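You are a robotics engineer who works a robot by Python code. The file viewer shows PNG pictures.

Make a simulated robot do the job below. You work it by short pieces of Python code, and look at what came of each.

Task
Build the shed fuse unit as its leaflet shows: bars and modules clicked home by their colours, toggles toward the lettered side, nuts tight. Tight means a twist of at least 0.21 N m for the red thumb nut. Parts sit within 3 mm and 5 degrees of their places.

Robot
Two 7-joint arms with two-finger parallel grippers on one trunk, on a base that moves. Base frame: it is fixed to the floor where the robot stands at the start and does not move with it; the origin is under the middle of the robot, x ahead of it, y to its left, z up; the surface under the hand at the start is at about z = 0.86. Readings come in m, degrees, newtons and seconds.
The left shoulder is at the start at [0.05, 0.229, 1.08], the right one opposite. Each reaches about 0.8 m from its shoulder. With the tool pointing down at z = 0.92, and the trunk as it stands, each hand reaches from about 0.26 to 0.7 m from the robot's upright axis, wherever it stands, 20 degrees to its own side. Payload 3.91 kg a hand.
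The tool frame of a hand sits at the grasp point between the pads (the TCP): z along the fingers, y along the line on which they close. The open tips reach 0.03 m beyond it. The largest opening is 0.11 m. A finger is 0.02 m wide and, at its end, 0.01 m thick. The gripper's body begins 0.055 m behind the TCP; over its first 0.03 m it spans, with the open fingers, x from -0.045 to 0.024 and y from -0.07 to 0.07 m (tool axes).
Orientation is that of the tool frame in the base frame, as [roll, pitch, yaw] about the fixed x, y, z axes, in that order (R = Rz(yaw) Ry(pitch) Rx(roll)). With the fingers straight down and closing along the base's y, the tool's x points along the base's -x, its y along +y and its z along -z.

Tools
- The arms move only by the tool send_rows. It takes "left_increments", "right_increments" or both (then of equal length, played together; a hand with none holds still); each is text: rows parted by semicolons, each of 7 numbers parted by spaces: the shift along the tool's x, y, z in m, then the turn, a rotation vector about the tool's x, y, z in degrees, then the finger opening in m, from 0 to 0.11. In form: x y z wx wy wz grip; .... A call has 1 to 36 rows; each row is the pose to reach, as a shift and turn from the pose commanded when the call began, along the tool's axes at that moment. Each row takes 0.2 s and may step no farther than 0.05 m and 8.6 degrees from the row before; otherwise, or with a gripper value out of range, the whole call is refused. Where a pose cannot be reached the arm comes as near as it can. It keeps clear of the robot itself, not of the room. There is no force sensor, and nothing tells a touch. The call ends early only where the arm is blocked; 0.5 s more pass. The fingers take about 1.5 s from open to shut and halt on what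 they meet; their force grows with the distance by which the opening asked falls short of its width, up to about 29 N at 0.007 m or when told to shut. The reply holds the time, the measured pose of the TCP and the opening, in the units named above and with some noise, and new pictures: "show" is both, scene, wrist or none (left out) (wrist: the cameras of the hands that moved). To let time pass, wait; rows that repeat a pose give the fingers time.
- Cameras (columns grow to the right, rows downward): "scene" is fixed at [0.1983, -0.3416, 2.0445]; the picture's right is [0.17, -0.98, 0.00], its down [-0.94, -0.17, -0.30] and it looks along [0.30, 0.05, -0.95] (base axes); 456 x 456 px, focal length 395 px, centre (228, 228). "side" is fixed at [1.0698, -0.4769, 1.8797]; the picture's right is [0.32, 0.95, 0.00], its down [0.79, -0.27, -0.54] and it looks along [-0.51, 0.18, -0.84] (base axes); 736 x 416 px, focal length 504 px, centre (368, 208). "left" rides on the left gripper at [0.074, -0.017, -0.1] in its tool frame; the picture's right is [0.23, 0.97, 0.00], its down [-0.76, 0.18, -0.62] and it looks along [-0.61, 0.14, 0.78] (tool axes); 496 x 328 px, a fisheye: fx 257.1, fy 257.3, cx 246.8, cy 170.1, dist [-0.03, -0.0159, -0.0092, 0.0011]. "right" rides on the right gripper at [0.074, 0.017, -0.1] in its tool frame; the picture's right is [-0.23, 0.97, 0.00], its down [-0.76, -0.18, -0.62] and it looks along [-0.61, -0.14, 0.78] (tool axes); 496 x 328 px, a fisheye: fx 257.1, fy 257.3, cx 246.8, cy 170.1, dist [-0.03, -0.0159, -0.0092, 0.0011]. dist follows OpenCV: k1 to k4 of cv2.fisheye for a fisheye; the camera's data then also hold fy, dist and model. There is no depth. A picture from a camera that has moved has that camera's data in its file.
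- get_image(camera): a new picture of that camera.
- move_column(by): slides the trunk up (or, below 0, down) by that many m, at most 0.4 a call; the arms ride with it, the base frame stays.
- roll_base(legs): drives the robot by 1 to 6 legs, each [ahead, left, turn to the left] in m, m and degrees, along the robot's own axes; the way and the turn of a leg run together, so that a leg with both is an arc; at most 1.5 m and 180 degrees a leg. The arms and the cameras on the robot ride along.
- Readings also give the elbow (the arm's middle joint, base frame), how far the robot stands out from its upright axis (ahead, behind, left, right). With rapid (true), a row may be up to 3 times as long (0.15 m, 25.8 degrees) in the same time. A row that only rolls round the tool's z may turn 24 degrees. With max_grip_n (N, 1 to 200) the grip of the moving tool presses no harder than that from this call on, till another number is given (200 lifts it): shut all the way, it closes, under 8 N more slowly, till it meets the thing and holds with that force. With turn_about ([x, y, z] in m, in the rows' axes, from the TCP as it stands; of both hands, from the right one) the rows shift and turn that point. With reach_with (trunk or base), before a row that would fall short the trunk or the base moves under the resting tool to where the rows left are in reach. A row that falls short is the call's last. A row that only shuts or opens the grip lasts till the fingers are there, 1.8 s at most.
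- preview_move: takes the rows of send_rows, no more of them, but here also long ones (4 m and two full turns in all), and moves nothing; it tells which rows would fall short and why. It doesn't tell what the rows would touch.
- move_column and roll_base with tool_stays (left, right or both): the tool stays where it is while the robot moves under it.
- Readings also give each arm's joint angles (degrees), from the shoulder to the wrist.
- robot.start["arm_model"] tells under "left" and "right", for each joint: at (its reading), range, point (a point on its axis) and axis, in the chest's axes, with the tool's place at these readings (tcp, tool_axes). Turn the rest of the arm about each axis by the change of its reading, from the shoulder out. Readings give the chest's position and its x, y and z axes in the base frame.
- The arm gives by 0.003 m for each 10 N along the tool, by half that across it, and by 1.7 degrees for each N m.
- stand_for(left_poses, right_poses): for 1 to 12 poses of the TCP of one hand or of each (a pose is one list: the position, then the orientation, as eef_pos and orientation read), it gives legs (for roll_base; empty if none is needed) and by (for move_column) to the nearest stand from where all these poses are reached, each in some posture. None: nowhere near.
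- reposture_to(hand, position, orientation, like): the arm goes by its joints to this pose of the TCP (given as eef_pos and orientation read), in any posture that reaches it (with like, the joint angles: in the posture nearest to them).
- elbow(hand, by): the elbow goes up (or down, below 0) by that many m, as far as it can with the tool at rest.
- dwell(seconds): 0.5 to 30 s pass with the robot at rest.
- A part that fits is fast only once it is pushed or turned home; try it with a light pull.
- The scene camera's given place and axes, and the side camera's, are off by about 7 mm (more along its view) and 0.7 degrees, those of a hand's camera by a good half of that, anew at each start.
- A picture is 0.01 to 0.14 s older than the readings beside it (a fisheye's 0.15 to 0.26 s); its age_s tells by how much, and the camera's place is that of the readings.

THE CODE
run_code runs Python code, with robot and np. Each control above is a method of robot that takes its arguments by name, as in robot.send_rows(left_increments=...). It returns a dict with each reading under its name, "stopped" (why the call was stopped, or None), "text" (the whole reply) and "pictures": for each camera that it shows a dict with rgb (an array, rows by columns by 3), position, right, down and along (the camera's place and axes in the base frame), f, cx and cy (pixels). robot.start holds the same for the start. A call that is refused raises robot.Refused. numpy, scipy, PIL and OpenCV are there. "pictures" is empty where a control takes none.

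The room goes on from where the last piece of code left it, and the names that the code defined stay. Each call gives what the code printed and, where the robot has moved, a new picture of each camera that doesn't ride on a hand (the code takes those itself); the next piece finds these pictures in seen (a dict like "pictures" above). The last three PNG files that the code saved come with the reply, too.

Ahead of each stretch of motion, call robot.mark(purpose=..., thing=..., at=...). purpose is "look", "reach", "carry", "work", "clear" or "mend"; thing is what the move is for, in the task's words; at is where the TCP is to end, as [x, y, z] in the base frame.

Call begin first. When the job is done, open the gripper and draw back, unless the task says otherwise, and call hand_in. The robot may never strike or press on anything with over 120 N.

Request:
begin()

```text
The code runs in /workdir/runs/start0.
time: 0.0
left_eef_pos: [0.4585, -0.0148, 1.1781]
left_orientation: [-179.9, 0.0, -179.9]
left_width: 0.1101
left_joint angles: [120.0, 1.6, -80.1, 57.0, -68.8, 114.1, -117.4]
left_elbow: [0.3164, 0.2195, 1.2393]
right_eef_pos: [0.3402, -0.3388, 1.1112]
right_orientation: [-179.9, -0.1, 180.0]
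right_width: 0.1101
right_joint angles: [-5.6, 122.1, 29.7, 110.3, -51.9, 97.4, -147.0]
right_elbow: [0.0852, -0.483, 1.2508]
trunk travel left (down, up): [-0.3, 0.203]
robot x, y, heading: [-0.0018, 0.0006, 0.2]
stands out: [0.504, 0.295, 0.295, 0.56]
chest position: [-0.001, -0.0007, 1.0801]
chest axes: [[1.0, 0.0, 0.0], [0.0, 1.0, 0.0], [0.0, 0.0, 1.0]]
at 0 s; pictures: scene, side
```

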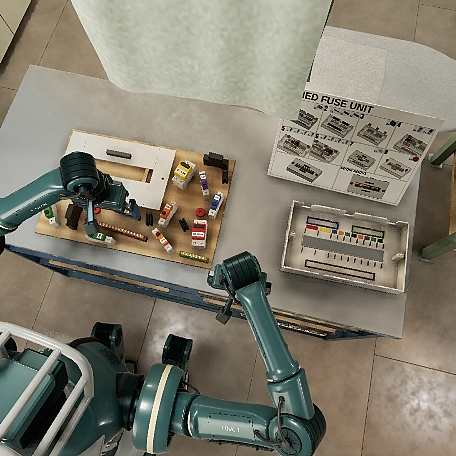

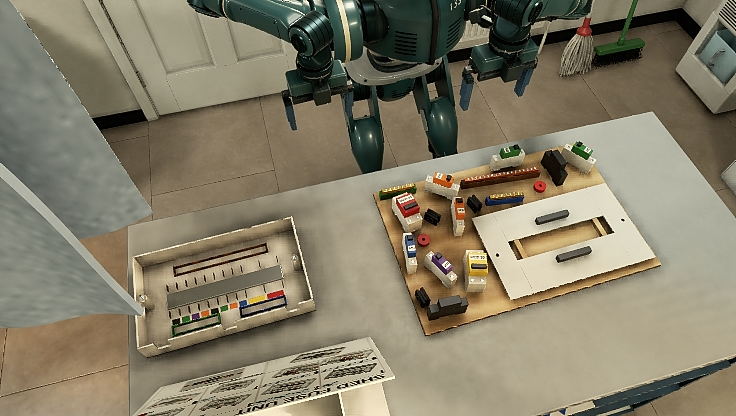

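```python
from PIL import Image
import cv2, json
print(robot.start.keys())
print(robot.start['text'])
print(robot.start['arm_model'])
P={}
for c in ['scene','side','left','right']:
    r=robot.get_image(camera=c)
    P[c]=r['pictures'][c]
    print(c,{k:v for k,v in P[c].items() if k!='rgb'})
def crop(img,box,s,name):
    im=Image.fromarray(img).crop(box); im=im.resize((int(im.width*s),int(im.height*s)),Image.LANCZOS); im.save(name)
crop(P['scene']['rgb'],(255,80,456,310),5,'a.png')
crop(P['left']['rgb'],(0,0,496,328),2.5,'b.png')
crop(P['right']['rgb'],(0,0,496,328),2.5,'c.png')
```

```text
dict_keys(['stopped', 'text', 'time', 'left_eef_pos', 'left_orientation', 'left_width', 'left_joint angles', 'left_elbow', 'right_eef_pos', 'right_orientation', 'right_width', 'right_joint angles', 'right_elbow', 'trunk travel left (down, up)', 'robot x, y, heading', 'stands out', 'chest position', 'chest axes', 'pictures', 'arm_model'])
time: 0.0
left_eef_pos: [0.4585, -0.0148, 1.1781]
left_orientation: [-179.9, 0.0, -179.9]
left_width: 0.1101
left_joint angles: [120.0, 1.6, -80.1, 57.0, -68.8, 114.1, -117.4]
left_elbow: [0.3164, 0.2195, 1.2393]
right_eef_pos: [0.3402, -0.3388, 1.1112]
right_orientation: [-179.9, -0.1, 180.0]
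right_width: 0.1101
right_joint angles: [-5.6, 122.1, 29.7, 110.3, -51.9, 97.4, -147.0]
right_elbow: [0.0852, -0.483, 1.2508]
trunk travel left (down, up): [-0.3, 0.203]
robot x, y, heading: [-0.0018, 0.0006, 0.2]
stands out: [0.504, 0.295, 0.295, 0.56]
chest position: [-0.001, -0.0007, 1.0801]
chest axes: [[1.0, 0.0, 0.0], [0.0, 1.0, 0.0], [0.0, 0.0, 1.0]]
{'left': {'at': [119.98, 1.64, -80.06, 56.96, -68.83, 114.15, -117.36], 'range': [[-66.0, 170.0], [-23.0, 147.0], [-147.0, 147.0], [2.0, 144.0], [-164.0, 164.0], [-115.0, 115.0], [-172.0, 172.0]], 'point': [[0.05, 0.1646, 0.0], [0.05, 0.229, 0.0], [0.1305, 0.2317, 0.0465], [0.3172, 0.2182, 0.1581], [0.3727, 0.1517, 0.204], [0.4584, -0.0135, 0.2876], [0.4585, -0.0135, 0.2326]], 'axis': [[0.0, -1.0, 0.0], [-0.4998, 0.0, 0.8662], [-0.8658, -0.0286, -0.4996], [0.4966, -0.1725, -0.8507], [-0.4203, 0.8097, -0.4095], [0.8875, 0.4607, 0.0001], [-0.0004, 0.0004, 1.0]], 'slides': [False, False, False, False, False, False, False], 'tcp': [0.4585, -0.0136, 0.0976], 'tool_axes': [[-1.0, -0.0013, -0.0004], [-0.0013, 1.0, -0.0004], [0.0004, -0.0004, -1.0]]}, 'right': {'at': [-5.6, 122.12, 29.67, 110.25, -51.95, 97.39, -146.98], 'range': [[-66.0, 170.0], [-23.0, 147.0], [-147.0, 147.0], [2.0, 144.0], [-164.0, 164.0], [-115.0, 115.0], [-172.0, 172.0]], 'point': [[0.05, -0.1646, 0.0], [0.05, -0.229, 0.0], [0.0548, -0.3078, 0.0492], [0.0842, -0.4863, 0.1707], [0.1713, -0.4485, 0.1953], [0.341, -0.3383, 0.2215], [0.341, -0.3383, 0.1665]], 'axis': [[0.0, -1.0, 0.0], [-0.9952, 0.0, 0.0976], [0.0519, -0.847, 0.5291], [-0.4208, 0.4619, 0.7807], [0.8317, 0.5401, 0.1287], [-0.5446, 0.8387, -0.0003], [0.0003, -0.0001, -1.0]], 'slides': [False, False, False, False, False, False, False], 'tcp': [0.341, -0.3384, 0.0315], 'tool_axes': [[-1.0, 0.0005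, -0.0003], [0.0005, 1.0, -0.0001], [0.0003, -0.0001, -1.0]]}}
scene {'position': array([ 0.1983, -0.3416,  2.0445]), 'right': array([ 0.1746, -0.9846,  0.    ]), 'down': array([-0.9388, -0.1665, -0.3017]), 'along': array([ 0.297 ,  0.0527, -0.9534]), 'f': 395.3, 'cx': 228.0, 'cy': 228.0, 'age_s': 0.038}
side {'position': array([ 1.0698, -0.4769,  1.8797]), 'right': array([0.3227, 0.9465, 0.    ]), 'down': array([ 0.7946, -0.2709, -0.5433]), 'along': array([-0.5142,  0.1753, -0.8395]), 'f': 503.8, 'cx': 368.0, 'cy': 208.0, 'age_s': 0.026}
left {'position': array([ 0.3843, -0.0311,  1.2768]), 'right': array([-0.2286,  0.9736, -0.0013]), 'down': array([0.7605, 0.1794, 0.6241]), 'along': array([ 0.6078,  0.1416, -0.7813]), 'f': 257.1, 'cx': 246.8, 'cy': 170.1, 'fy': 257.3, 'dist': array([-0.03  , -0.0159, -0.0092,  0.0011]), 'model': 'fisheye', 'age_s': 0.184}
right {'position': array([ 0.2675, -0.3212,  1.2125]), 'right': array([ 2.281e-01,  9.736e-01, -8.000e-04]), 'down': array([ 0.7617, -0.1779,  0.623 ]), 'along': array([ 0.6064, -0.1427, -0.7822]), 'f': 257.1, 'cx': 246.8, 'cy': 170.1, 'fy': 257.3, 'dist': array([-0.03  , -0.0159, -0.0092,  0.0011]), 'model': 'fisheye', 'age_s': 0.229}
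at 0 s; pictures: a.png, b.png, c.png
```

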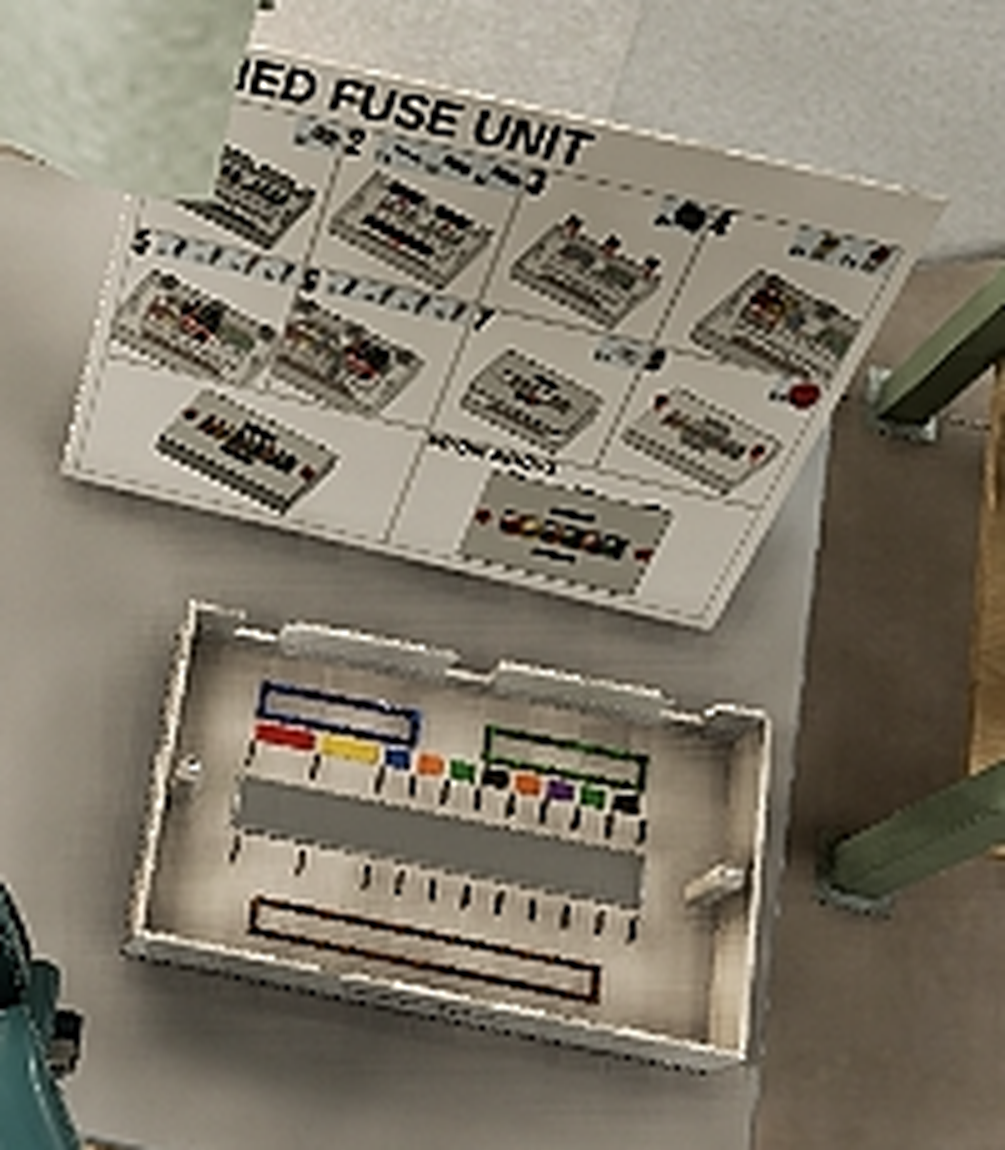

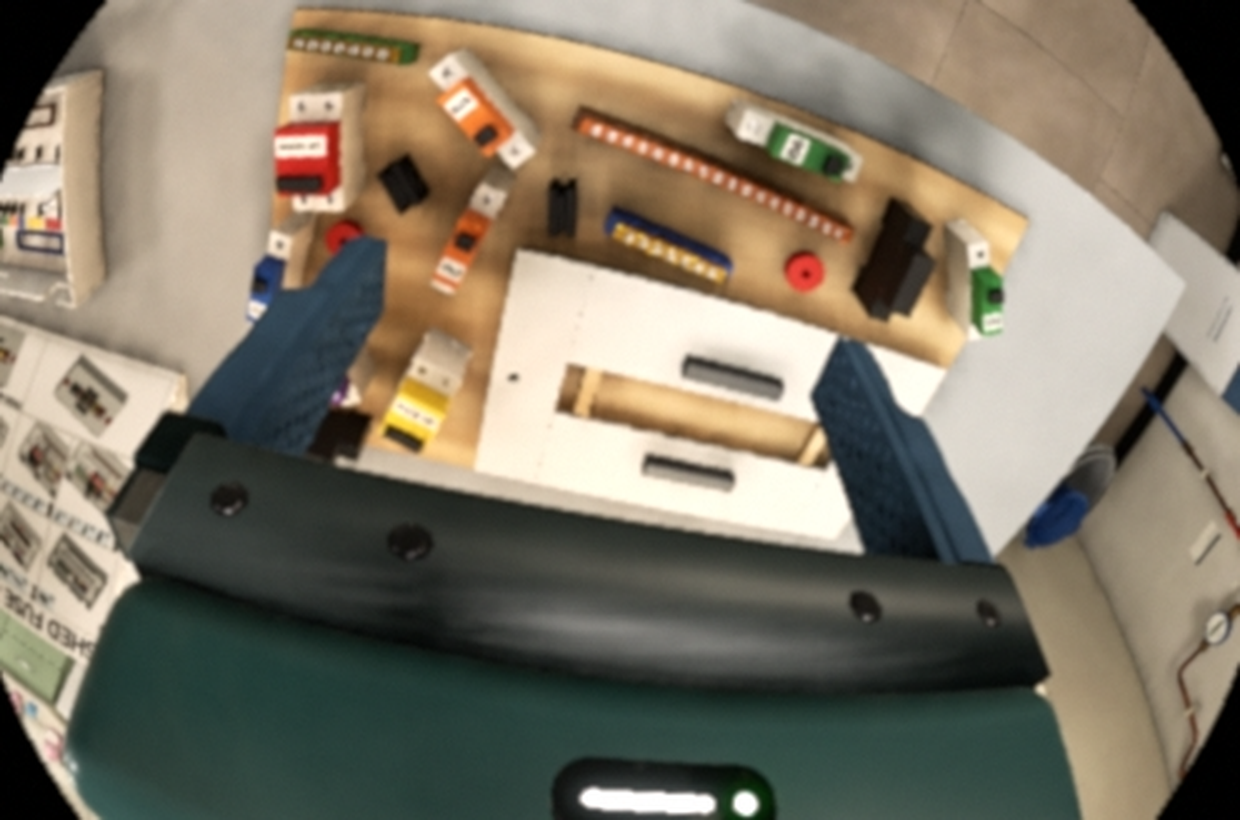

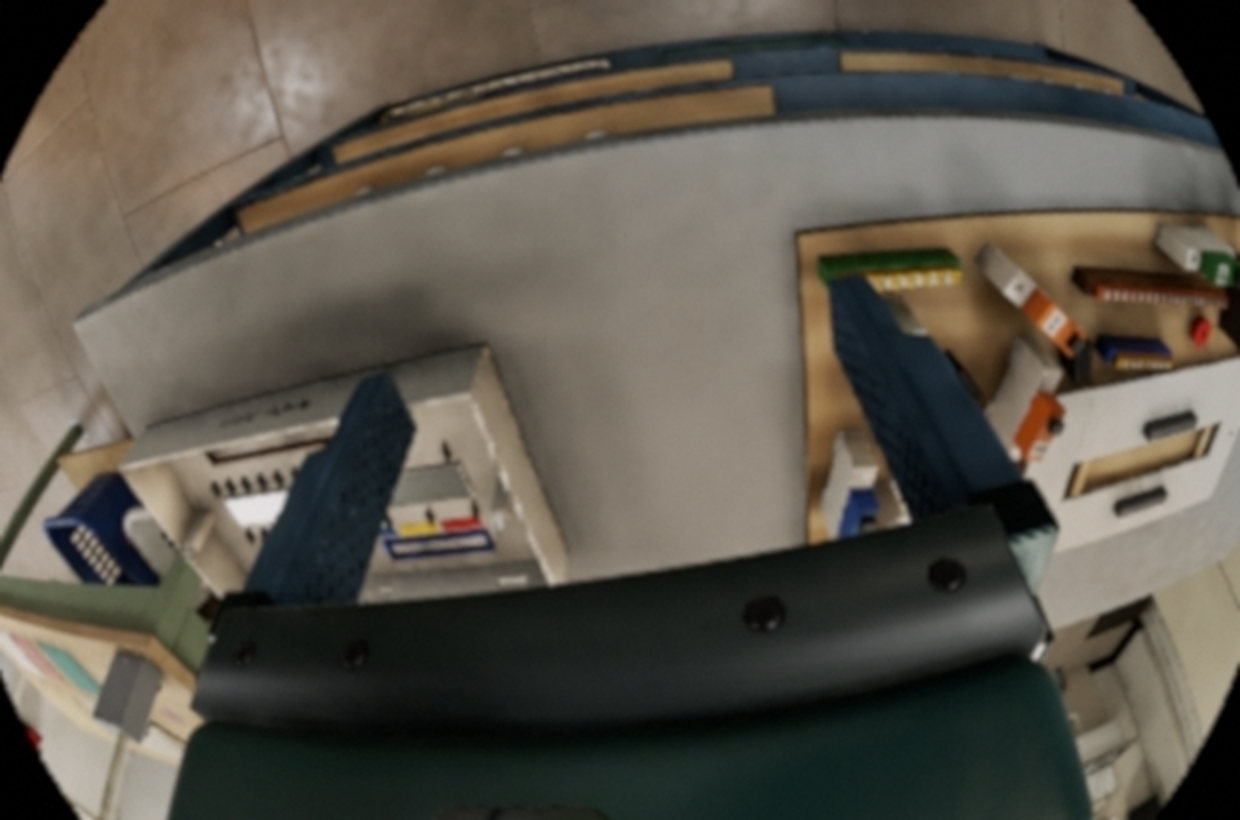

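```python
def grab(c,n=6):
    L=[robot.get_image(camera=c)['pictures'][c] for i in range(n)]
    p=dict(L[-1]); p['rgb']=np.clip(np.mean([l['rgb'].astype(float) for l in L],0)+.5,0,255).astype(np.uint8)
    for k in ['position','right','down','along']:
        p[k]=np.mean([l[k] for l in L],0)
    return p
S0=grab('scene',10); D0=grab('side',10); L0=grab('left',10); R0=grab('right',10)
crop(D0['rgb'],(365,125,675,345),5,'a.png')
crop(D0['rgb'],(115,205,405,416),5,'b.png')
crop(S0['rgb'],(25,115,250,280),6,'c.png')
print(robot.get_image(camera='scene')['text'])
```

```text
taken
at 0 s; pictures: a.png, b.png, c.png
```

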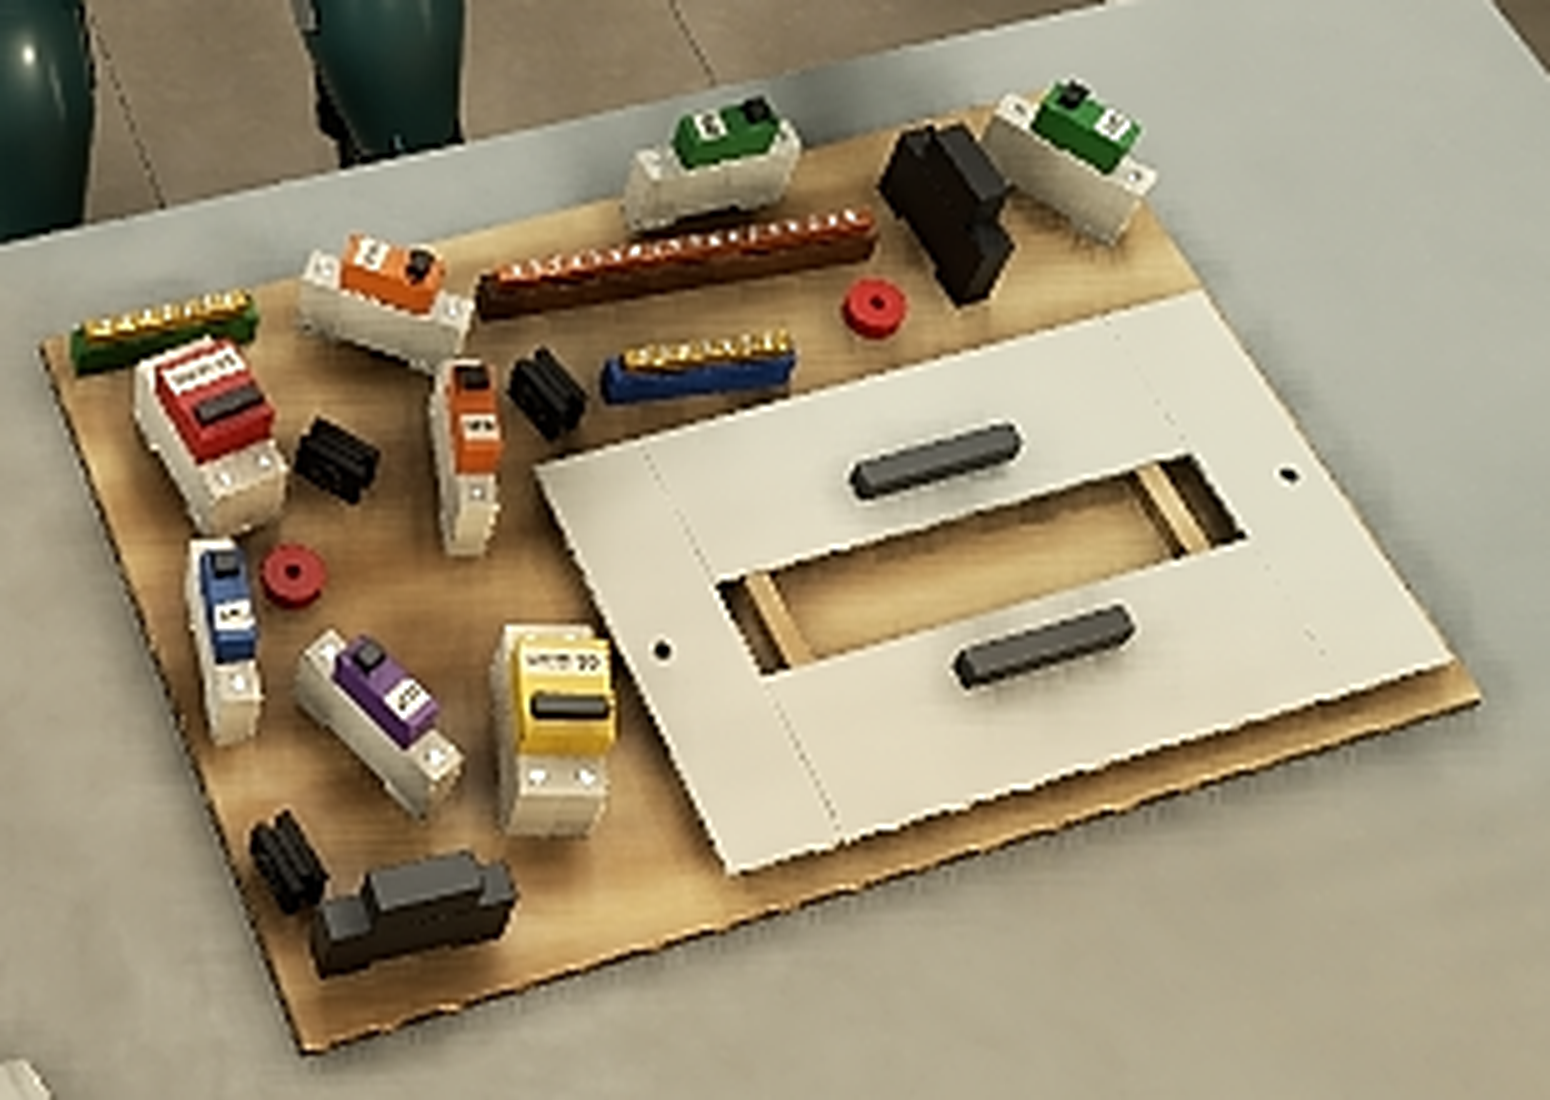

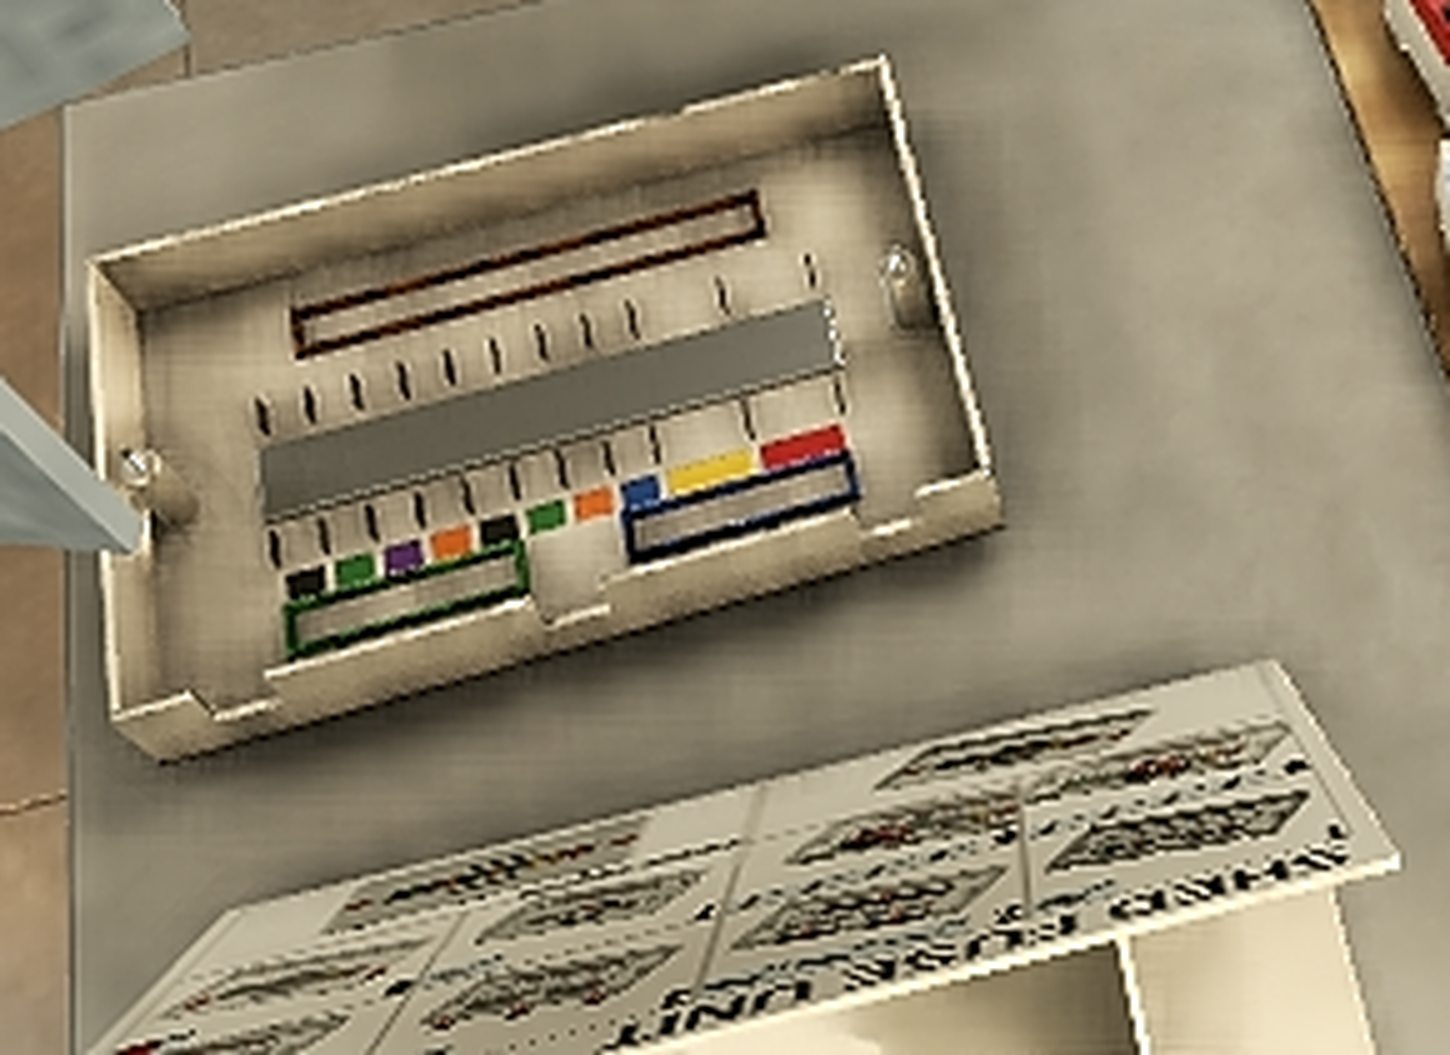

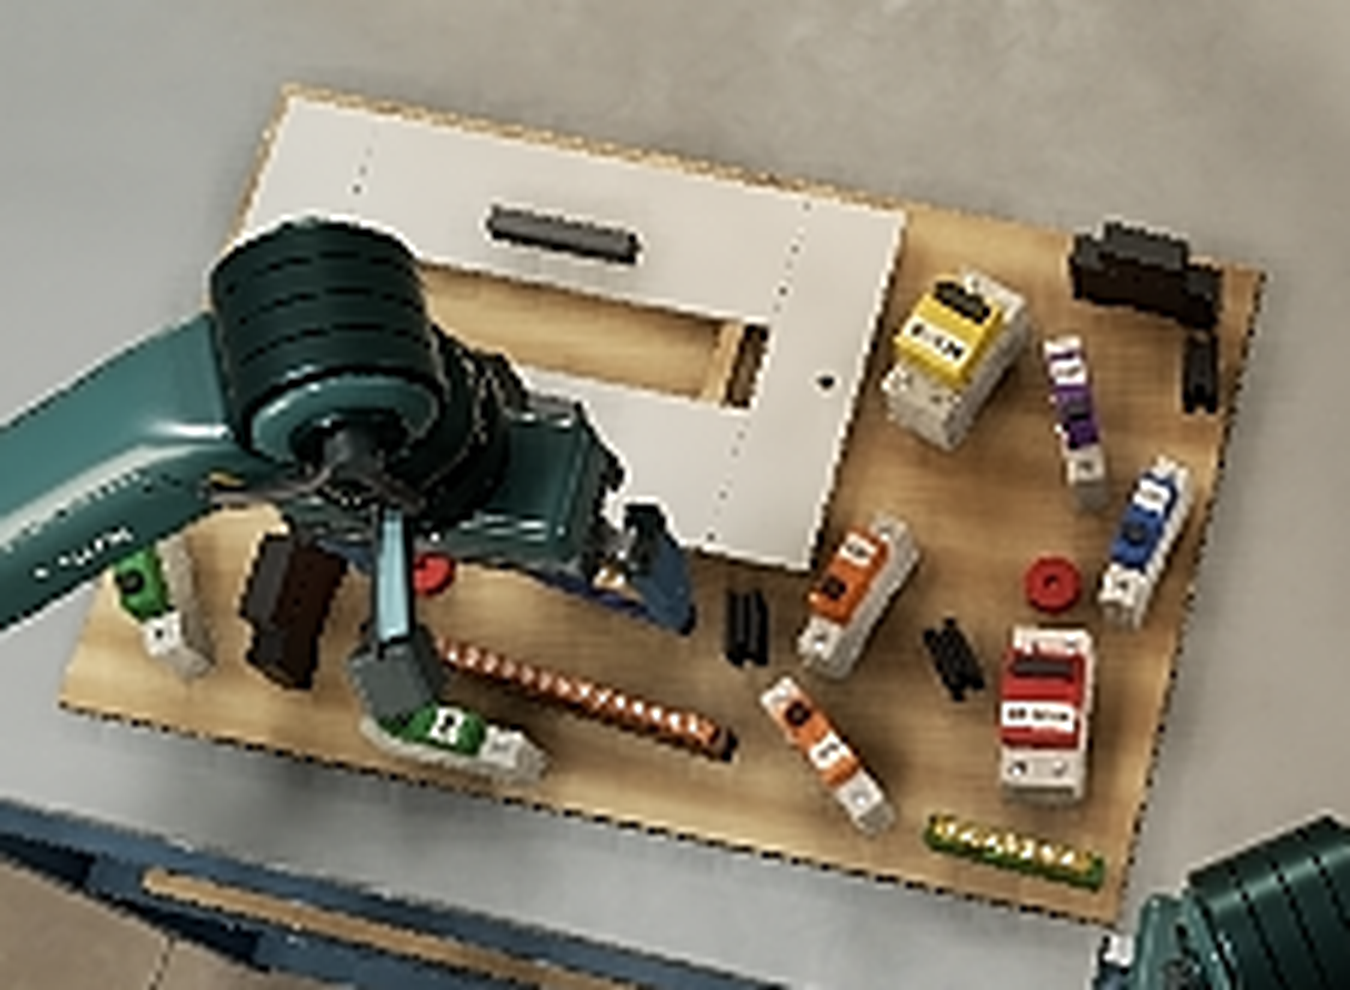

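```python
from scipy.spatial.transform import Rotation as Rot
from scipy.optimize import least_squares
def camR(p): return np.array([p['right'],p['down'],p['along']])
def ray(p,uv):
    uv=np.atleast_2d(np.array(uv,float))
    x=(uv[:,0]-p['cx'])/p['f']; y=(uv[:,1]-p['cy'])/p.get('fy',p['f'])
    if p.get('model')=='fisheye':
        rd=np.hypot(x,y); th=rd.copy(); k=p['dist']
        for i in range(12):
            f=th*(1+k[0]*th**2+k[1]*th**4+k[2]*th**6+k[3]*th**8)-rd
            df=1+3*k[0]*th**2+5*k[1]*th**4+7*k[2]*th**6+9*k[3]*th**8
            th=th-f/df
        s=np.sin(th)/np.maximum(rd,1e-9)
        d=np.stack([x*s,y*s,np.cos(th)],1)
    else:
        d=np.stack([x,y,np.ones_like(x)],1); d/=np.linalg.norm(d,axis=1)[:,None]
    return d@camR(p)
def proj(p,X):
    X=np.array(X,float); sh=X.shape[:-1]; X=X.reshape(-1,3)
    c=(X-p['position'])@camR(p).T
    if p.get('model')=='fisheye':
        r=np.hypot(c[:,0],c[:,1]); th=np.arctan2(r,c[:,2]); k=p['dist']
        rd=th*(1+k[0]*th**2+k[1]*th**4+k[2]*th**6+k[3]*th**8)
        x=c[:,0]/np.maximum(r,1e-12)*rd; y=c[:,1]/np.maximum(r,1e-12)*rd
    else:
        x=c[:,0]/c[:,2]; y=c[:,1]/c[:,2]
    return np.stack([p['cx']+p['f']*x,p['cy']+p.get('fy',p['f'])*y],1).reshape(sh+(2,))
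def onz(p,uv,z):
    d=ray(p,uv); t=(z-p['position'][2])/d[:,2]
    return np.squeeze(p['position']+d*t[:,None])
def tri(obs):
    A=np.zeros((3,3)); b=np.zeros(3)
    for p,uv in obs:
        d=ray(p,uv)[0]; M=np.eye(3)-np.outer(d,d); A+=M; b+=M@p['position']
    X=np.linalg.solve(A,b)
    return X,[np.round(proj(p,X)-uv,1) for p,uv in obs]
np.set_printoptions(precision=4,suppress=True,linewidth=160)
# crop coords -> pixel coords (pixel centres at integers)
def cp(box,s,u,v): return np.array([box[0]+u/s-0.5,box[1]+v/s-0.5])
sA=lambda u,v: cp((255,80),5,u,v)
sC=lambda u,v: cp((25,115),6,u,v)
dA=lambda u,v: cp((365,125),5,u,v)
dB=lambda u,v: cp((115,205),5,u,v)
pairs={
'board NR':(sC(1113,922),dA(42,343)),
'board FR':(sC(1265,272),dA(305,1053)),
'board FL':(sC(283,85),dA(1480,700)),
'cover FR':(sC(905,215),dA(730,873)),
'cover NR':(sC(810,568),dA(535,465)),
'cover hole R':(sC(826,381),dA(662,650)),
'nut R':(sC(1052,581),dA(293,571)),
'house NL top':(sA(128,945),dB(884,60)),
'house NR top':(sA(745,1060),dB(90,262)),
'house FR top':(sA(768,716),dB(115,718)),
'house FL top':(sA(193,604),dB(988,470)),
'red patch':(sA(285,738),dB(803,448)),
'purple patch':(sA(560,790),dB(403,557)),
'black patch':(sA(626,803),dB(305,582)),
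'rail FR':(sA(642,857),dB(268,520)),
'leaf BL':(sA(62,470),dB(1272,660)),
'leaf BR':(sA(710,630),dB(232,912)),
'purple label':(sC(1066,367),dA(407,697)),
'red label':(sC(1040,717),dA(203,370)),
'blue label':(sC(1153,493),dA(233,612)),
}
for k,(a,b) in pairs.items():
    print(k,*tri([(S0,a),(D0,b)]))
```

```text
board NR [ 0.4262 -0.2461  0.8887] [array([-0.3, -0.2]), array([-0.4,  0. ])]
board FR [ 0.7895 -0.2602  0.8922] [array([-0.2, -0.1]), array([-0.4, -0. ])]
board FL [0.808  0.2922 0.888 ] [array([1. , 0.6]), array([ 1.7, -0.5])]
cover FR [ 0.7804 -0.0675  0.9082] [array([0.3, 0.1]), array([ 0.5, -0.2])]
cover NR [ 0.5752 -0.0613  0.9095] [array([-0.2, -0.2]), array([-0.4,  0. ])]
cover hole R [ 0.6783 -0.0473  0.9081] [array([0.3, 0.1]), array([ 0.4, -0.2])]
nut R [ 0.5902 -0.1847  0.9079] [array([ 0. , -0.1]), array([-0. , -0.1])]
house NL top [ 0.4526 -0.4477  0.9277] [array([-0.2, -0.1]), array([-0.3, -0. ])]
house NR top [ 0.4461 -0.7919  0.9357] [array([-1.7, -0.3]), array([-2.3, -0. ])]
house FR top [ 0.6508 -0.796   0.9406] [array([-1.2, -0.2]), array([-1.9,  0.1])]
house FL top [ 0.6618 -0.4563  0.9418] [array([-0.3, -0.1]), array([-0.5,  0. ])]
red patch [ 0.6052 -0.5271  0.8919] [array([-0.6, -0.2]), array([-1.,  0.])]
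purple patch [ 0.6003 -0.6935  0.8946] [array([-0.9, -0.2]), array([-1.4,  0.1])]
black patch [ 0.5986 -0.7327  0.8958] [array([-1. , -0.2]), array([-1.5,  0.1])]
rail FR [ 0.5666 -0.744   0.8956] [array([-1.1, -0.2]), array([-1.6,  0. ])]
leaf BL [ 0.757  -0.3684  0.8966] [array([ 0. , -0.1]), array([-0. , -0.1])]
leaf BR [ 0.7205 -0.7769  0.8939] [array([-1.3, -0.2]), array([-2.2,  0.2])]
purple label [ 0.685  -0.1775  0.9595] [array([0.3, 0.1]), array([ 0.5, -0.2])]
red label [ 0.5054 -0.1983  0.954 ] [array([-0.2, -0.1]), array([-0.3,  0. ])]
blue label [ 0.626  -0.2316  0.9602] [array([-0.1, -0.1]), array([-0.1, -0. ])]
at 0 s; pictures: none, as the robot has not moved
```

```python
crop(S0['rgb'],(0,0,456,456),3,'a.png')
crop(D0['rgb'],(0,0,736,416),2.2,'b.png')
crop(D0['rgb'],(270,0,560,210),5,'c.png')
for pose in [[0.76,-0.21,0.91,180,0,180],[0.55,-0.74,0.91,180,0,180],[0.68,0.1,0.91,180,0,180]]:
    print(pose, robot.stand_for(right_poses=[pose])['text'])
print(robot.stand_for(right_poses=[[0.76,-0.21,0.91,180,0,180],[0.55,-0.74,0.91,180,0,180]]))
```

```text
[0.76, -0.21, 0.91, 180, 0, 180] legs: [[0.0, -0.075, 0.0], [0.0, 0.0, 60.0]]
by: 0.0
[0.55, -0.74, 0.91, 180, 0, 180] legs: [[0.0, -0.375, 0.0], [0.0, 0.0, 15.0]]
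by: 0.0
[0.68, 0.1, 0.91, 180, 0, 180] legs: [[0.0, 0.0, 60.0]]
by: 0.0
{'stopped': None, 'text': 'legs: [[0.0, -0.3, 0.0], [0.0, 0.0, 60.0]]\nby: 0.0', 'legs': [[0.0, -0.3, 0.0], [0.0, 0.0, 60.0]], 'by': 0.0, 'pictures': {}}
at 0 s; pictures: scene, side, a.png, b.png, c.png
```

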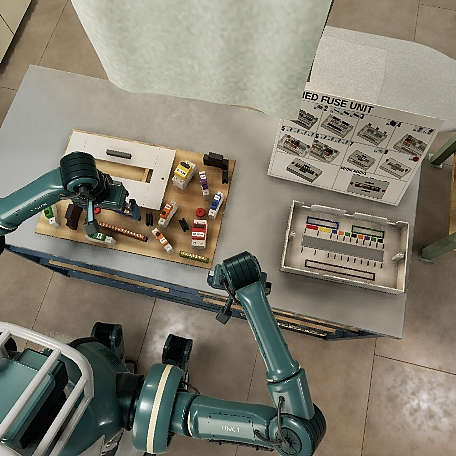

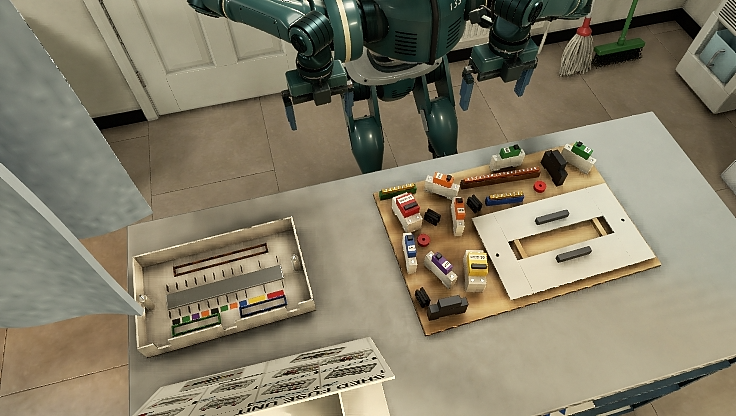

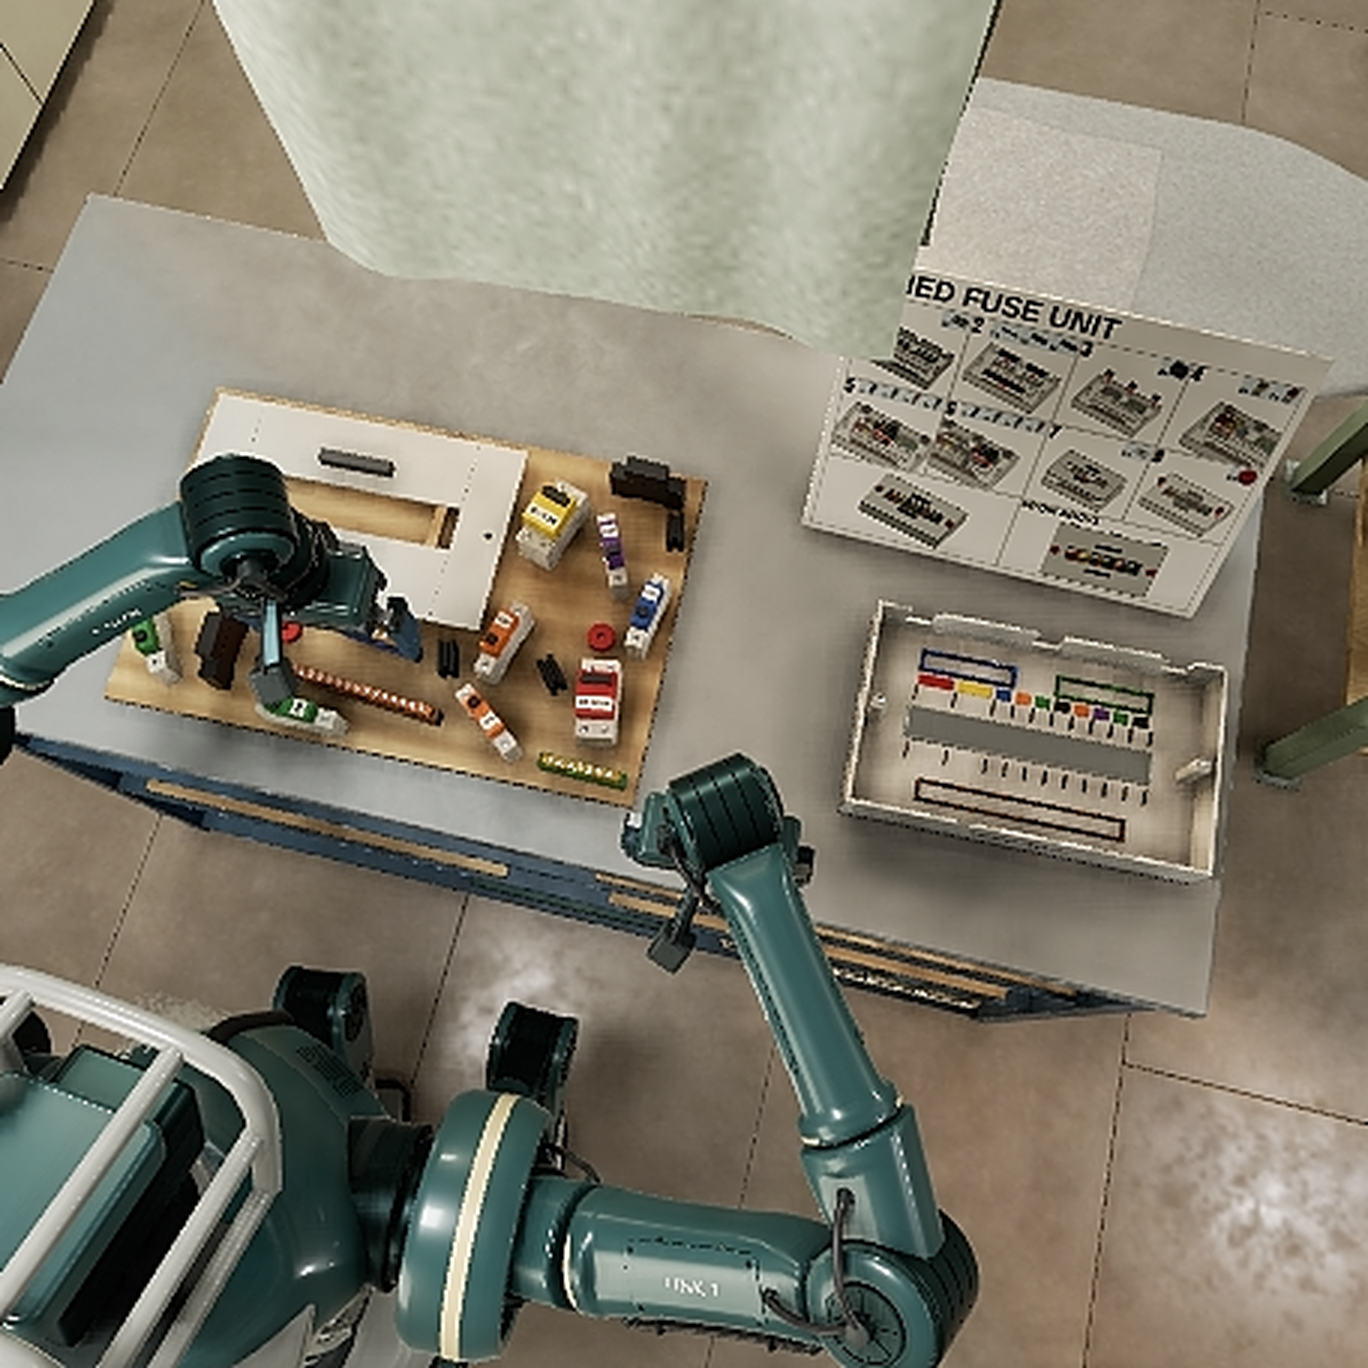

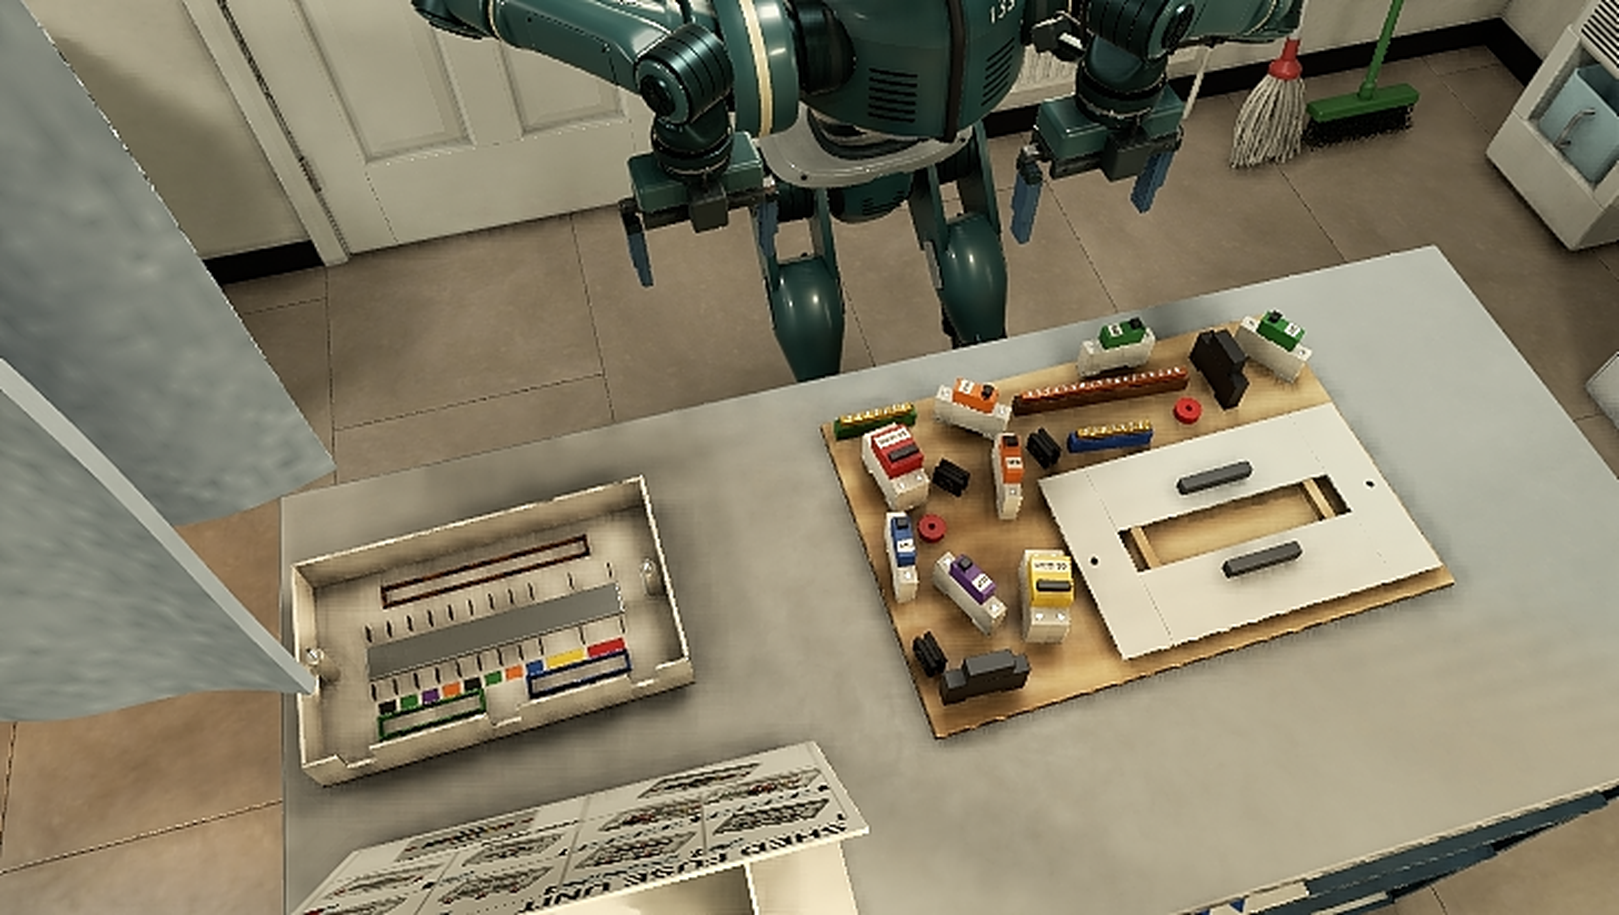

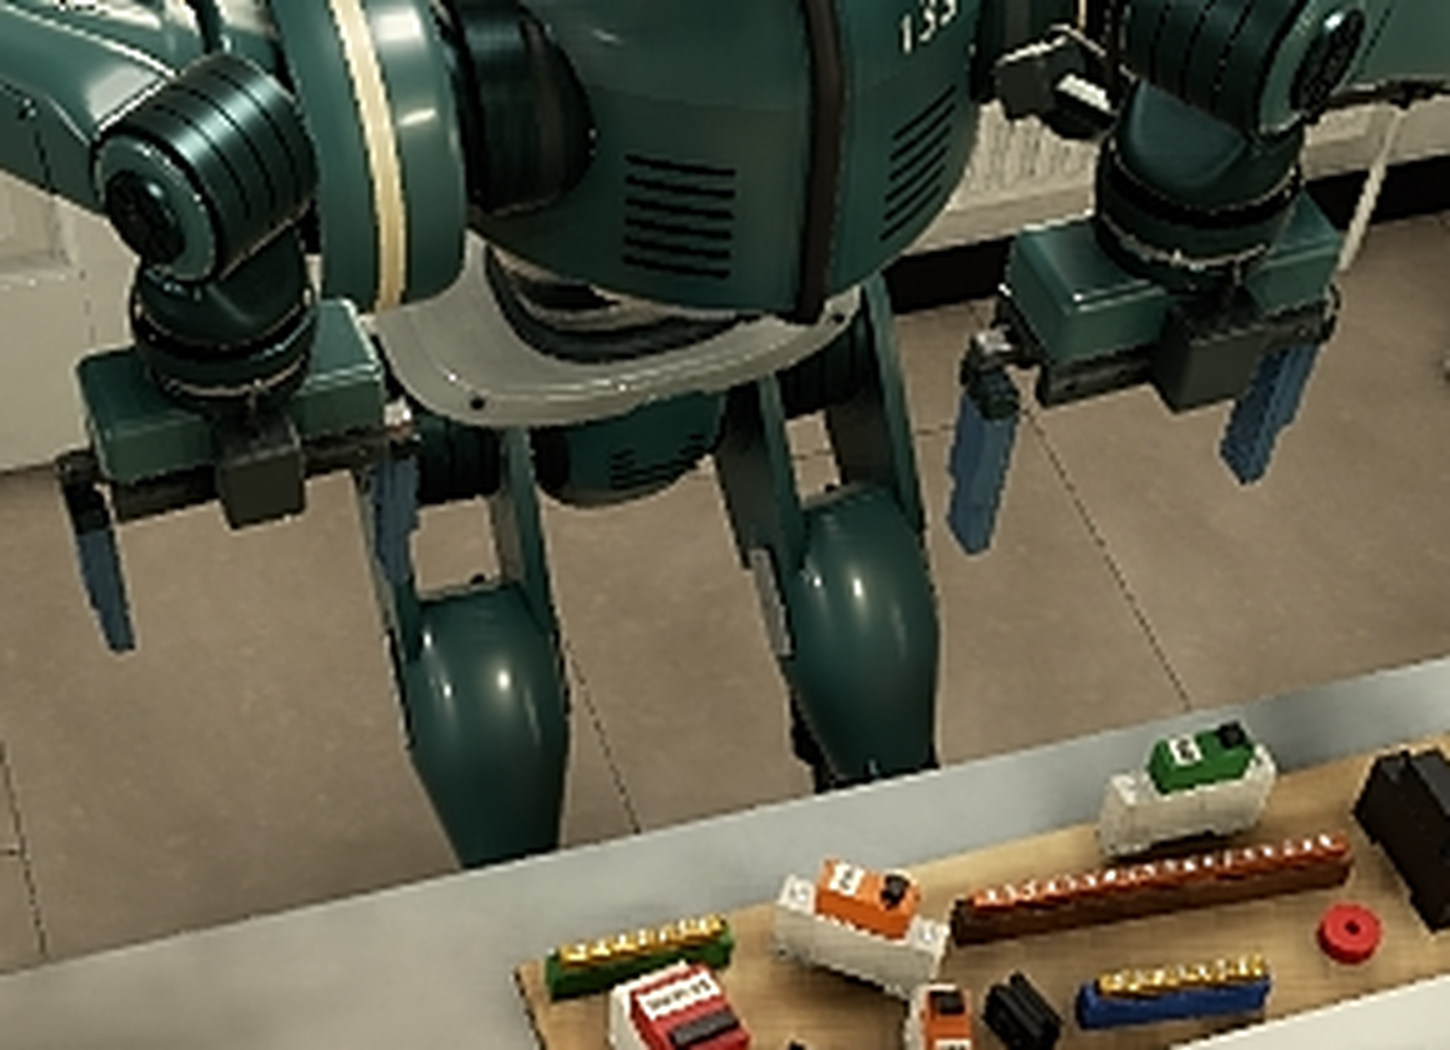

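```python
AM=robot.start['arm_model']
def fk(q,side='right',full=False):
    m=AM[side]; R=np.eye(3); t=np.zeros(3); pts=[]
    for i in range(7):
        a=np.array(m['axis'][i]); a=a/np.linalg.norm(a); p=np.array(m['point'][i])
        pts.append(R@p+t)
        Ri=Rot.from_rotvec(a*np.radians(q[i]-m['at'][i])).as_matrix()
        t=t+R@(p-Ri@p); R=R@Ri
    P=R@np.array(m['tcp'])+t; Rt=R@np.array(m['tool_axes']).T
    return (P,Rt,pts) if full else (P,Rt)
def Rdown(yaw,pitch=0,roll=0): return Rot.from_euler('z',yaw,degrees=True).as_matrix()@np.diag([1,-1,-1.])@Rot.from_euler('yx',[pitch,roll],degrees=True).as_matrix()
rng=np.array(AM['right']['range'])
def ik(P,R,q0,free_yaw=False):
    def f(q):
        p,r=fk(q)
        e=(r[:,2]-R[:,2]) if free_yaw else Rot.from_matrix(r@R.T).as_rotvec()
        return np.r_[(p-P)*1000,e*200,(q-q0)*0.002]
    s=least_squares(f,np.clip(q0,rng[:,0]+3.1,rng[:,1]-3.1),bounds=(rng[:,0]+3,rng[:,1]-3),max_nfev=60)
    return s.x,np.linalg.norm(s.fun[:6])
pts={'gbar':(0.44,-0.2),'red':(0.52,-0.2),'greenB':(0.49,0.235),'blankA':(0.49,0.17),'cover':(0.65,0.1),'blankB':(0.77,-0.21),'gromR':(0.66,-0.765),'nutR':(0.55,-0.78),'slot1':(0.55,-0.53),'brown':(0.48,-0.62)}
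q0=np.array(AM['right']['at'])
import time
t0=time.time()
for st in [(0.05,-0.2,45,1.18),(0.05,-0.17,35,1.18),(0.05,-0.22,55,1.18)]:
    Rb=Rot.from_euler('z',st[2],degrees=True).as_matrix(); c=np.array([st[0],st[1],st[3]])
    print(st,'shoulder',Rb@np.array([0.05,-0.229,0])+c)
    for k,xy in pts.items():
        P=Rb.T@(np.array([*xy,0.92])-c)
        q,e=ik(P,Rdown(0),np.array([20,70,20,70,-70,90,0.]),True)
        print('  ',k,np.round(q),round(e,1),Rb@fk(q,full=True)[2][3]+c)
print(time.time()-t0)
L=[robot.get_image(camera='right') for i in range(8)]
print(L[0].keys())
print(np.std([l['pictures']['right']['position'] for l in L],0),np.std([l['pictures']['right']['along'] for l in L],0))
print(onz(S0,[[0,245],[402,338],[30,65]],0.86), onz(S0,[[108,324],[178,336]],0.15))
```

```text
(0.05, -0.2, 45, 1.18) shoulder [ 0.2473 -0.3266  1.18  ]
   gbar [  10.   64.  -20.  141. -113.  104.  -32.] 0.4 [ 0.4729 -0.4913  1.0441]
   red [  12.   66.  -16.  127. -110.  101.    0.] 0.0 [ 0.479  -0.4933  1.0575]
   greenB [  82.  -18.  -74.    7. -109.   84.   62.] 3.1 [ 0.3697 -0.0432  1.1446]
   blankA [  71.    7.  -67.   56. -117.   96.    0.] 0.0 [ 0.4687 -0.1292  1.0878]
   cover [  76.   16.  -68.   37. -112.   90.    0.] 0.0 [ 0.5032 -0.1624  1.1162]
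   blankB [  51.   55.  -35.   63. -119.   98.    0.] 0.0 [ 0.5326 -0.3914  1.0755]
   gromR [ -54.   75.   67.   22. -104.   86.   -0.] 0.0 [ 0.4281 -0.5752  1.1353]
   nutR [-63.  75.  57.   5. -84.  91. 169.] 44.6 [ 0.4239 -0.5791  1.1406]
   slot1 [ 12. 132. -80. 113. -45.  28.  -0.] 0.0 [ 0.3948 -0.5256  1.3675]
   brown [  11.  134. -100.  110.   -8.   23.   -0.] 0.0 [ 0.3852 -0.5221  1.3781]
(0.05, -0.17, 35, 1.18) shoulder [ 0.2223 -0.3289  1.18  ]
   gbar [  23.   56.  -31.  137. -115.  109.   -0.] 0.0 [ 0.4366 -0.4869  1.02  ]
   red [  26.   55.  -27.  122. -115.  109.    0.] 0.0 [ 0.4446 -0.4775  1.0218]
   greenB [  83.  -20.  -90.   19.  -95.   81. -169.] 14.4 [ 0.3817 -0.0648  1.143 ]
   blankA [  74.   -4.  -71.   50. -115.   94.    0.] 0.0 [ 0.4443 -0.1271  1.0994]
   cover [  80.   -3.  -63.   16. -119.   87.    0.] 0.0 [ 0.4529 -0.1259  1.1338]
   blankB [  65.   44.  -50.   53. -117.   95.    1.] 0.0 [ 0.5171 -0.3717  1.0917]
   gromR [  40.   80.  -17.    8. -114.   84. -169.] 7.6 [ 0.441  -0.5468  1.1447]
   nutR [ -55.   61.   75.   54. -113.   94.   -0.] 0.0 [ 0.2958 -0.6197  1.0991]
   slot1 [ 18. 122. -67. 108. -64.  42.  -0.] 0.0 [ 0.3451 -0.5743  1.3256]
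   brown [ 11. 131. -84. 107. -32.  29.  -0.] 0.0 [ 0.3373 -0.5502  1.3653]
(0.05, -0.22, 55, 1.18) shoulder [ 0.2663 -0.3104  1.18  ]
   gbar [ -15.   84.   -2.  141. -104.   85.  -41.] 17.8 [ 0.5248 -0.4786  1.1425]
   red [ -22.   67.   17.  132. -110.  100.   -0.] 0.0 [ 0.488  -0.4958  1.066 ]
   greenB [  76.    3.  -65.   35. -117.   91.    0.] 0.0 [ 0.4391 -0.0614  1.1118]
   blankA [  67.   18.  -60.   66. -120.   99.    0.] 0.0 [ 0.4927 -0.1281  1.0704]
   cover [  70.   31.  -60.   52. -116.   94.    0.] 0.0 [ 0.534  -0.1771  1.0958]
   blankB [  36.   72.  -31.   72. -106.   92.    0.] 0.0 [ 0.5492 -0.4141  1.1043]
   gromR [ -63.   72.  100.    5. -126.   86. -108.] 4.1 [ 0.4726 -0.5404  1.1482]
   nutR [-63.  94. -98.  58.  78.  75.   0.] 0.0 [ 0.52   -0.4897  1.1826]
   slot1 [  6. 135. -95. 114.  -8.  21.  -0.] 0.0 [ 0.4439 -0.4639  1.3835]
   brown [  -5.  128. -114.  110.   49.   32.    0.] 0.0 [ 0.4789 -0.4502  1.3582]
6.588120698928833
dict_keys(['stopped', 'text', 'taken', 'pictures'])
[0. 0. 0.] [0. 0. 0.]
[[ 0.3894  0.4103  0.86  ]
 [ 0.3269 -0.8292  0.86  ]
 [ 1.0508  0.5365  0.86  ]] [[ 0.2278  0.2326  0.15  ]
 [ 0.232  -0.1006  0.15  ]]
at 0 s; pictures: none, as the robot has not moved
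```

```python
from scipy.spatial.transform import Slerp
LOG=[]
def rd(r,side='right'):
    return np.array(r[side+'_eef_pos']),Rot.from_euler('xyz',r[side+'_orientation'],degrees=True).as_matrix()
def brief(r):
    print('t',r.get('time'),'stopped',r['stopped'],'pos',r['right_eef_pos'],'ori',r['right_orientation'],'w',r['right_width'],'\n  q',r['right_joint angles'],'elb',r['right_elbow'],'chest',r['chest position'],'base',r['robot x, y, heading'])
robot.mark(purpose='reach',thing='stand between parts board and fuse unit',at=[0.51,-0.24,1.23])
r=robot.move_column(by=0.12); print(r['text'])
r=robot.roll_base(legs=[[0.03,-0.2,0],[0,0,40]]); print(r['text'])
last=r
```

```text
time: 2.0
left_eef_pos: [0.4583, -0.0143, 1.2967]
left_orientation: [-179.9, 0.0, -179.9]
left_width: 0.1101
left_joint angles: [119.9, 1.7, -80.2, 57.2, -68.8, 114.1, -117.3]
left_elbow: [0.3173, 0.2176, 1.3586]
right_eef_pos: [0.3405, -0.3382, 1.229]
right_orientation: [-179.9, -0.1, 180.0]
right_width: 0.1101
right_joint angles: [-5.7, 122.0, 29.7, 110.4, -52.0, 97.4, -146.9]
right_elbow: [0.0868, -0.4848, 1.3708]
trunk travel left (down, up): [-0.42, 0.083]
robot x, y, heading: [-0.0018, 0.0006, 0.2]
stands out: [0.505, 0.295, 0.295, 0.561]
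chest position: [0.0002, -0.0001, 1.2007]
chest axes: [[1.0, 0.0, -0.0002], [0.0, 1.0, 0.0001], [0.0002, -0.0001, 1.0]]
time: 6.4
left_eef_pos: [0.3898, 0.0861, 1.2975]
left_orientation: [180.0, 0.0, -139.6]
left_width: 0.1101
left_joint angles: [120.0, 1.6, -80.1, 56.9, -68.8, 114.1, -117.4]
left_elbow: [0.131, 0.1697, 1.3556]
right_eef_pos: [0.5086, -0.2392, 1.2316]
right_orientation: [179.9, 0.0, -139.6]
right_width: 0.1101
right_joint angles: [-5.6, 122.1, 29.7, 110.3, -52.0, 97.4, -146.9]
right_elbow: [0.4095, -0.5165, 1.3713]
trunk travel left (down, up): [-0.42, 0.083]
robot x, y, heading: [0.0333, -0.1986, 40.3]
stands out: [0.504, 0.295, 0.295, 0.561]
chest position: [0.0296, -0.1991, 1.1989]
chest axes: [[0.7626, 0.6469, 0.0001], [-0.6469, 0.7626, 0.0003], [0.0001, -0.0003, 1.0]]
at 6 s; pictures: scene, side
```

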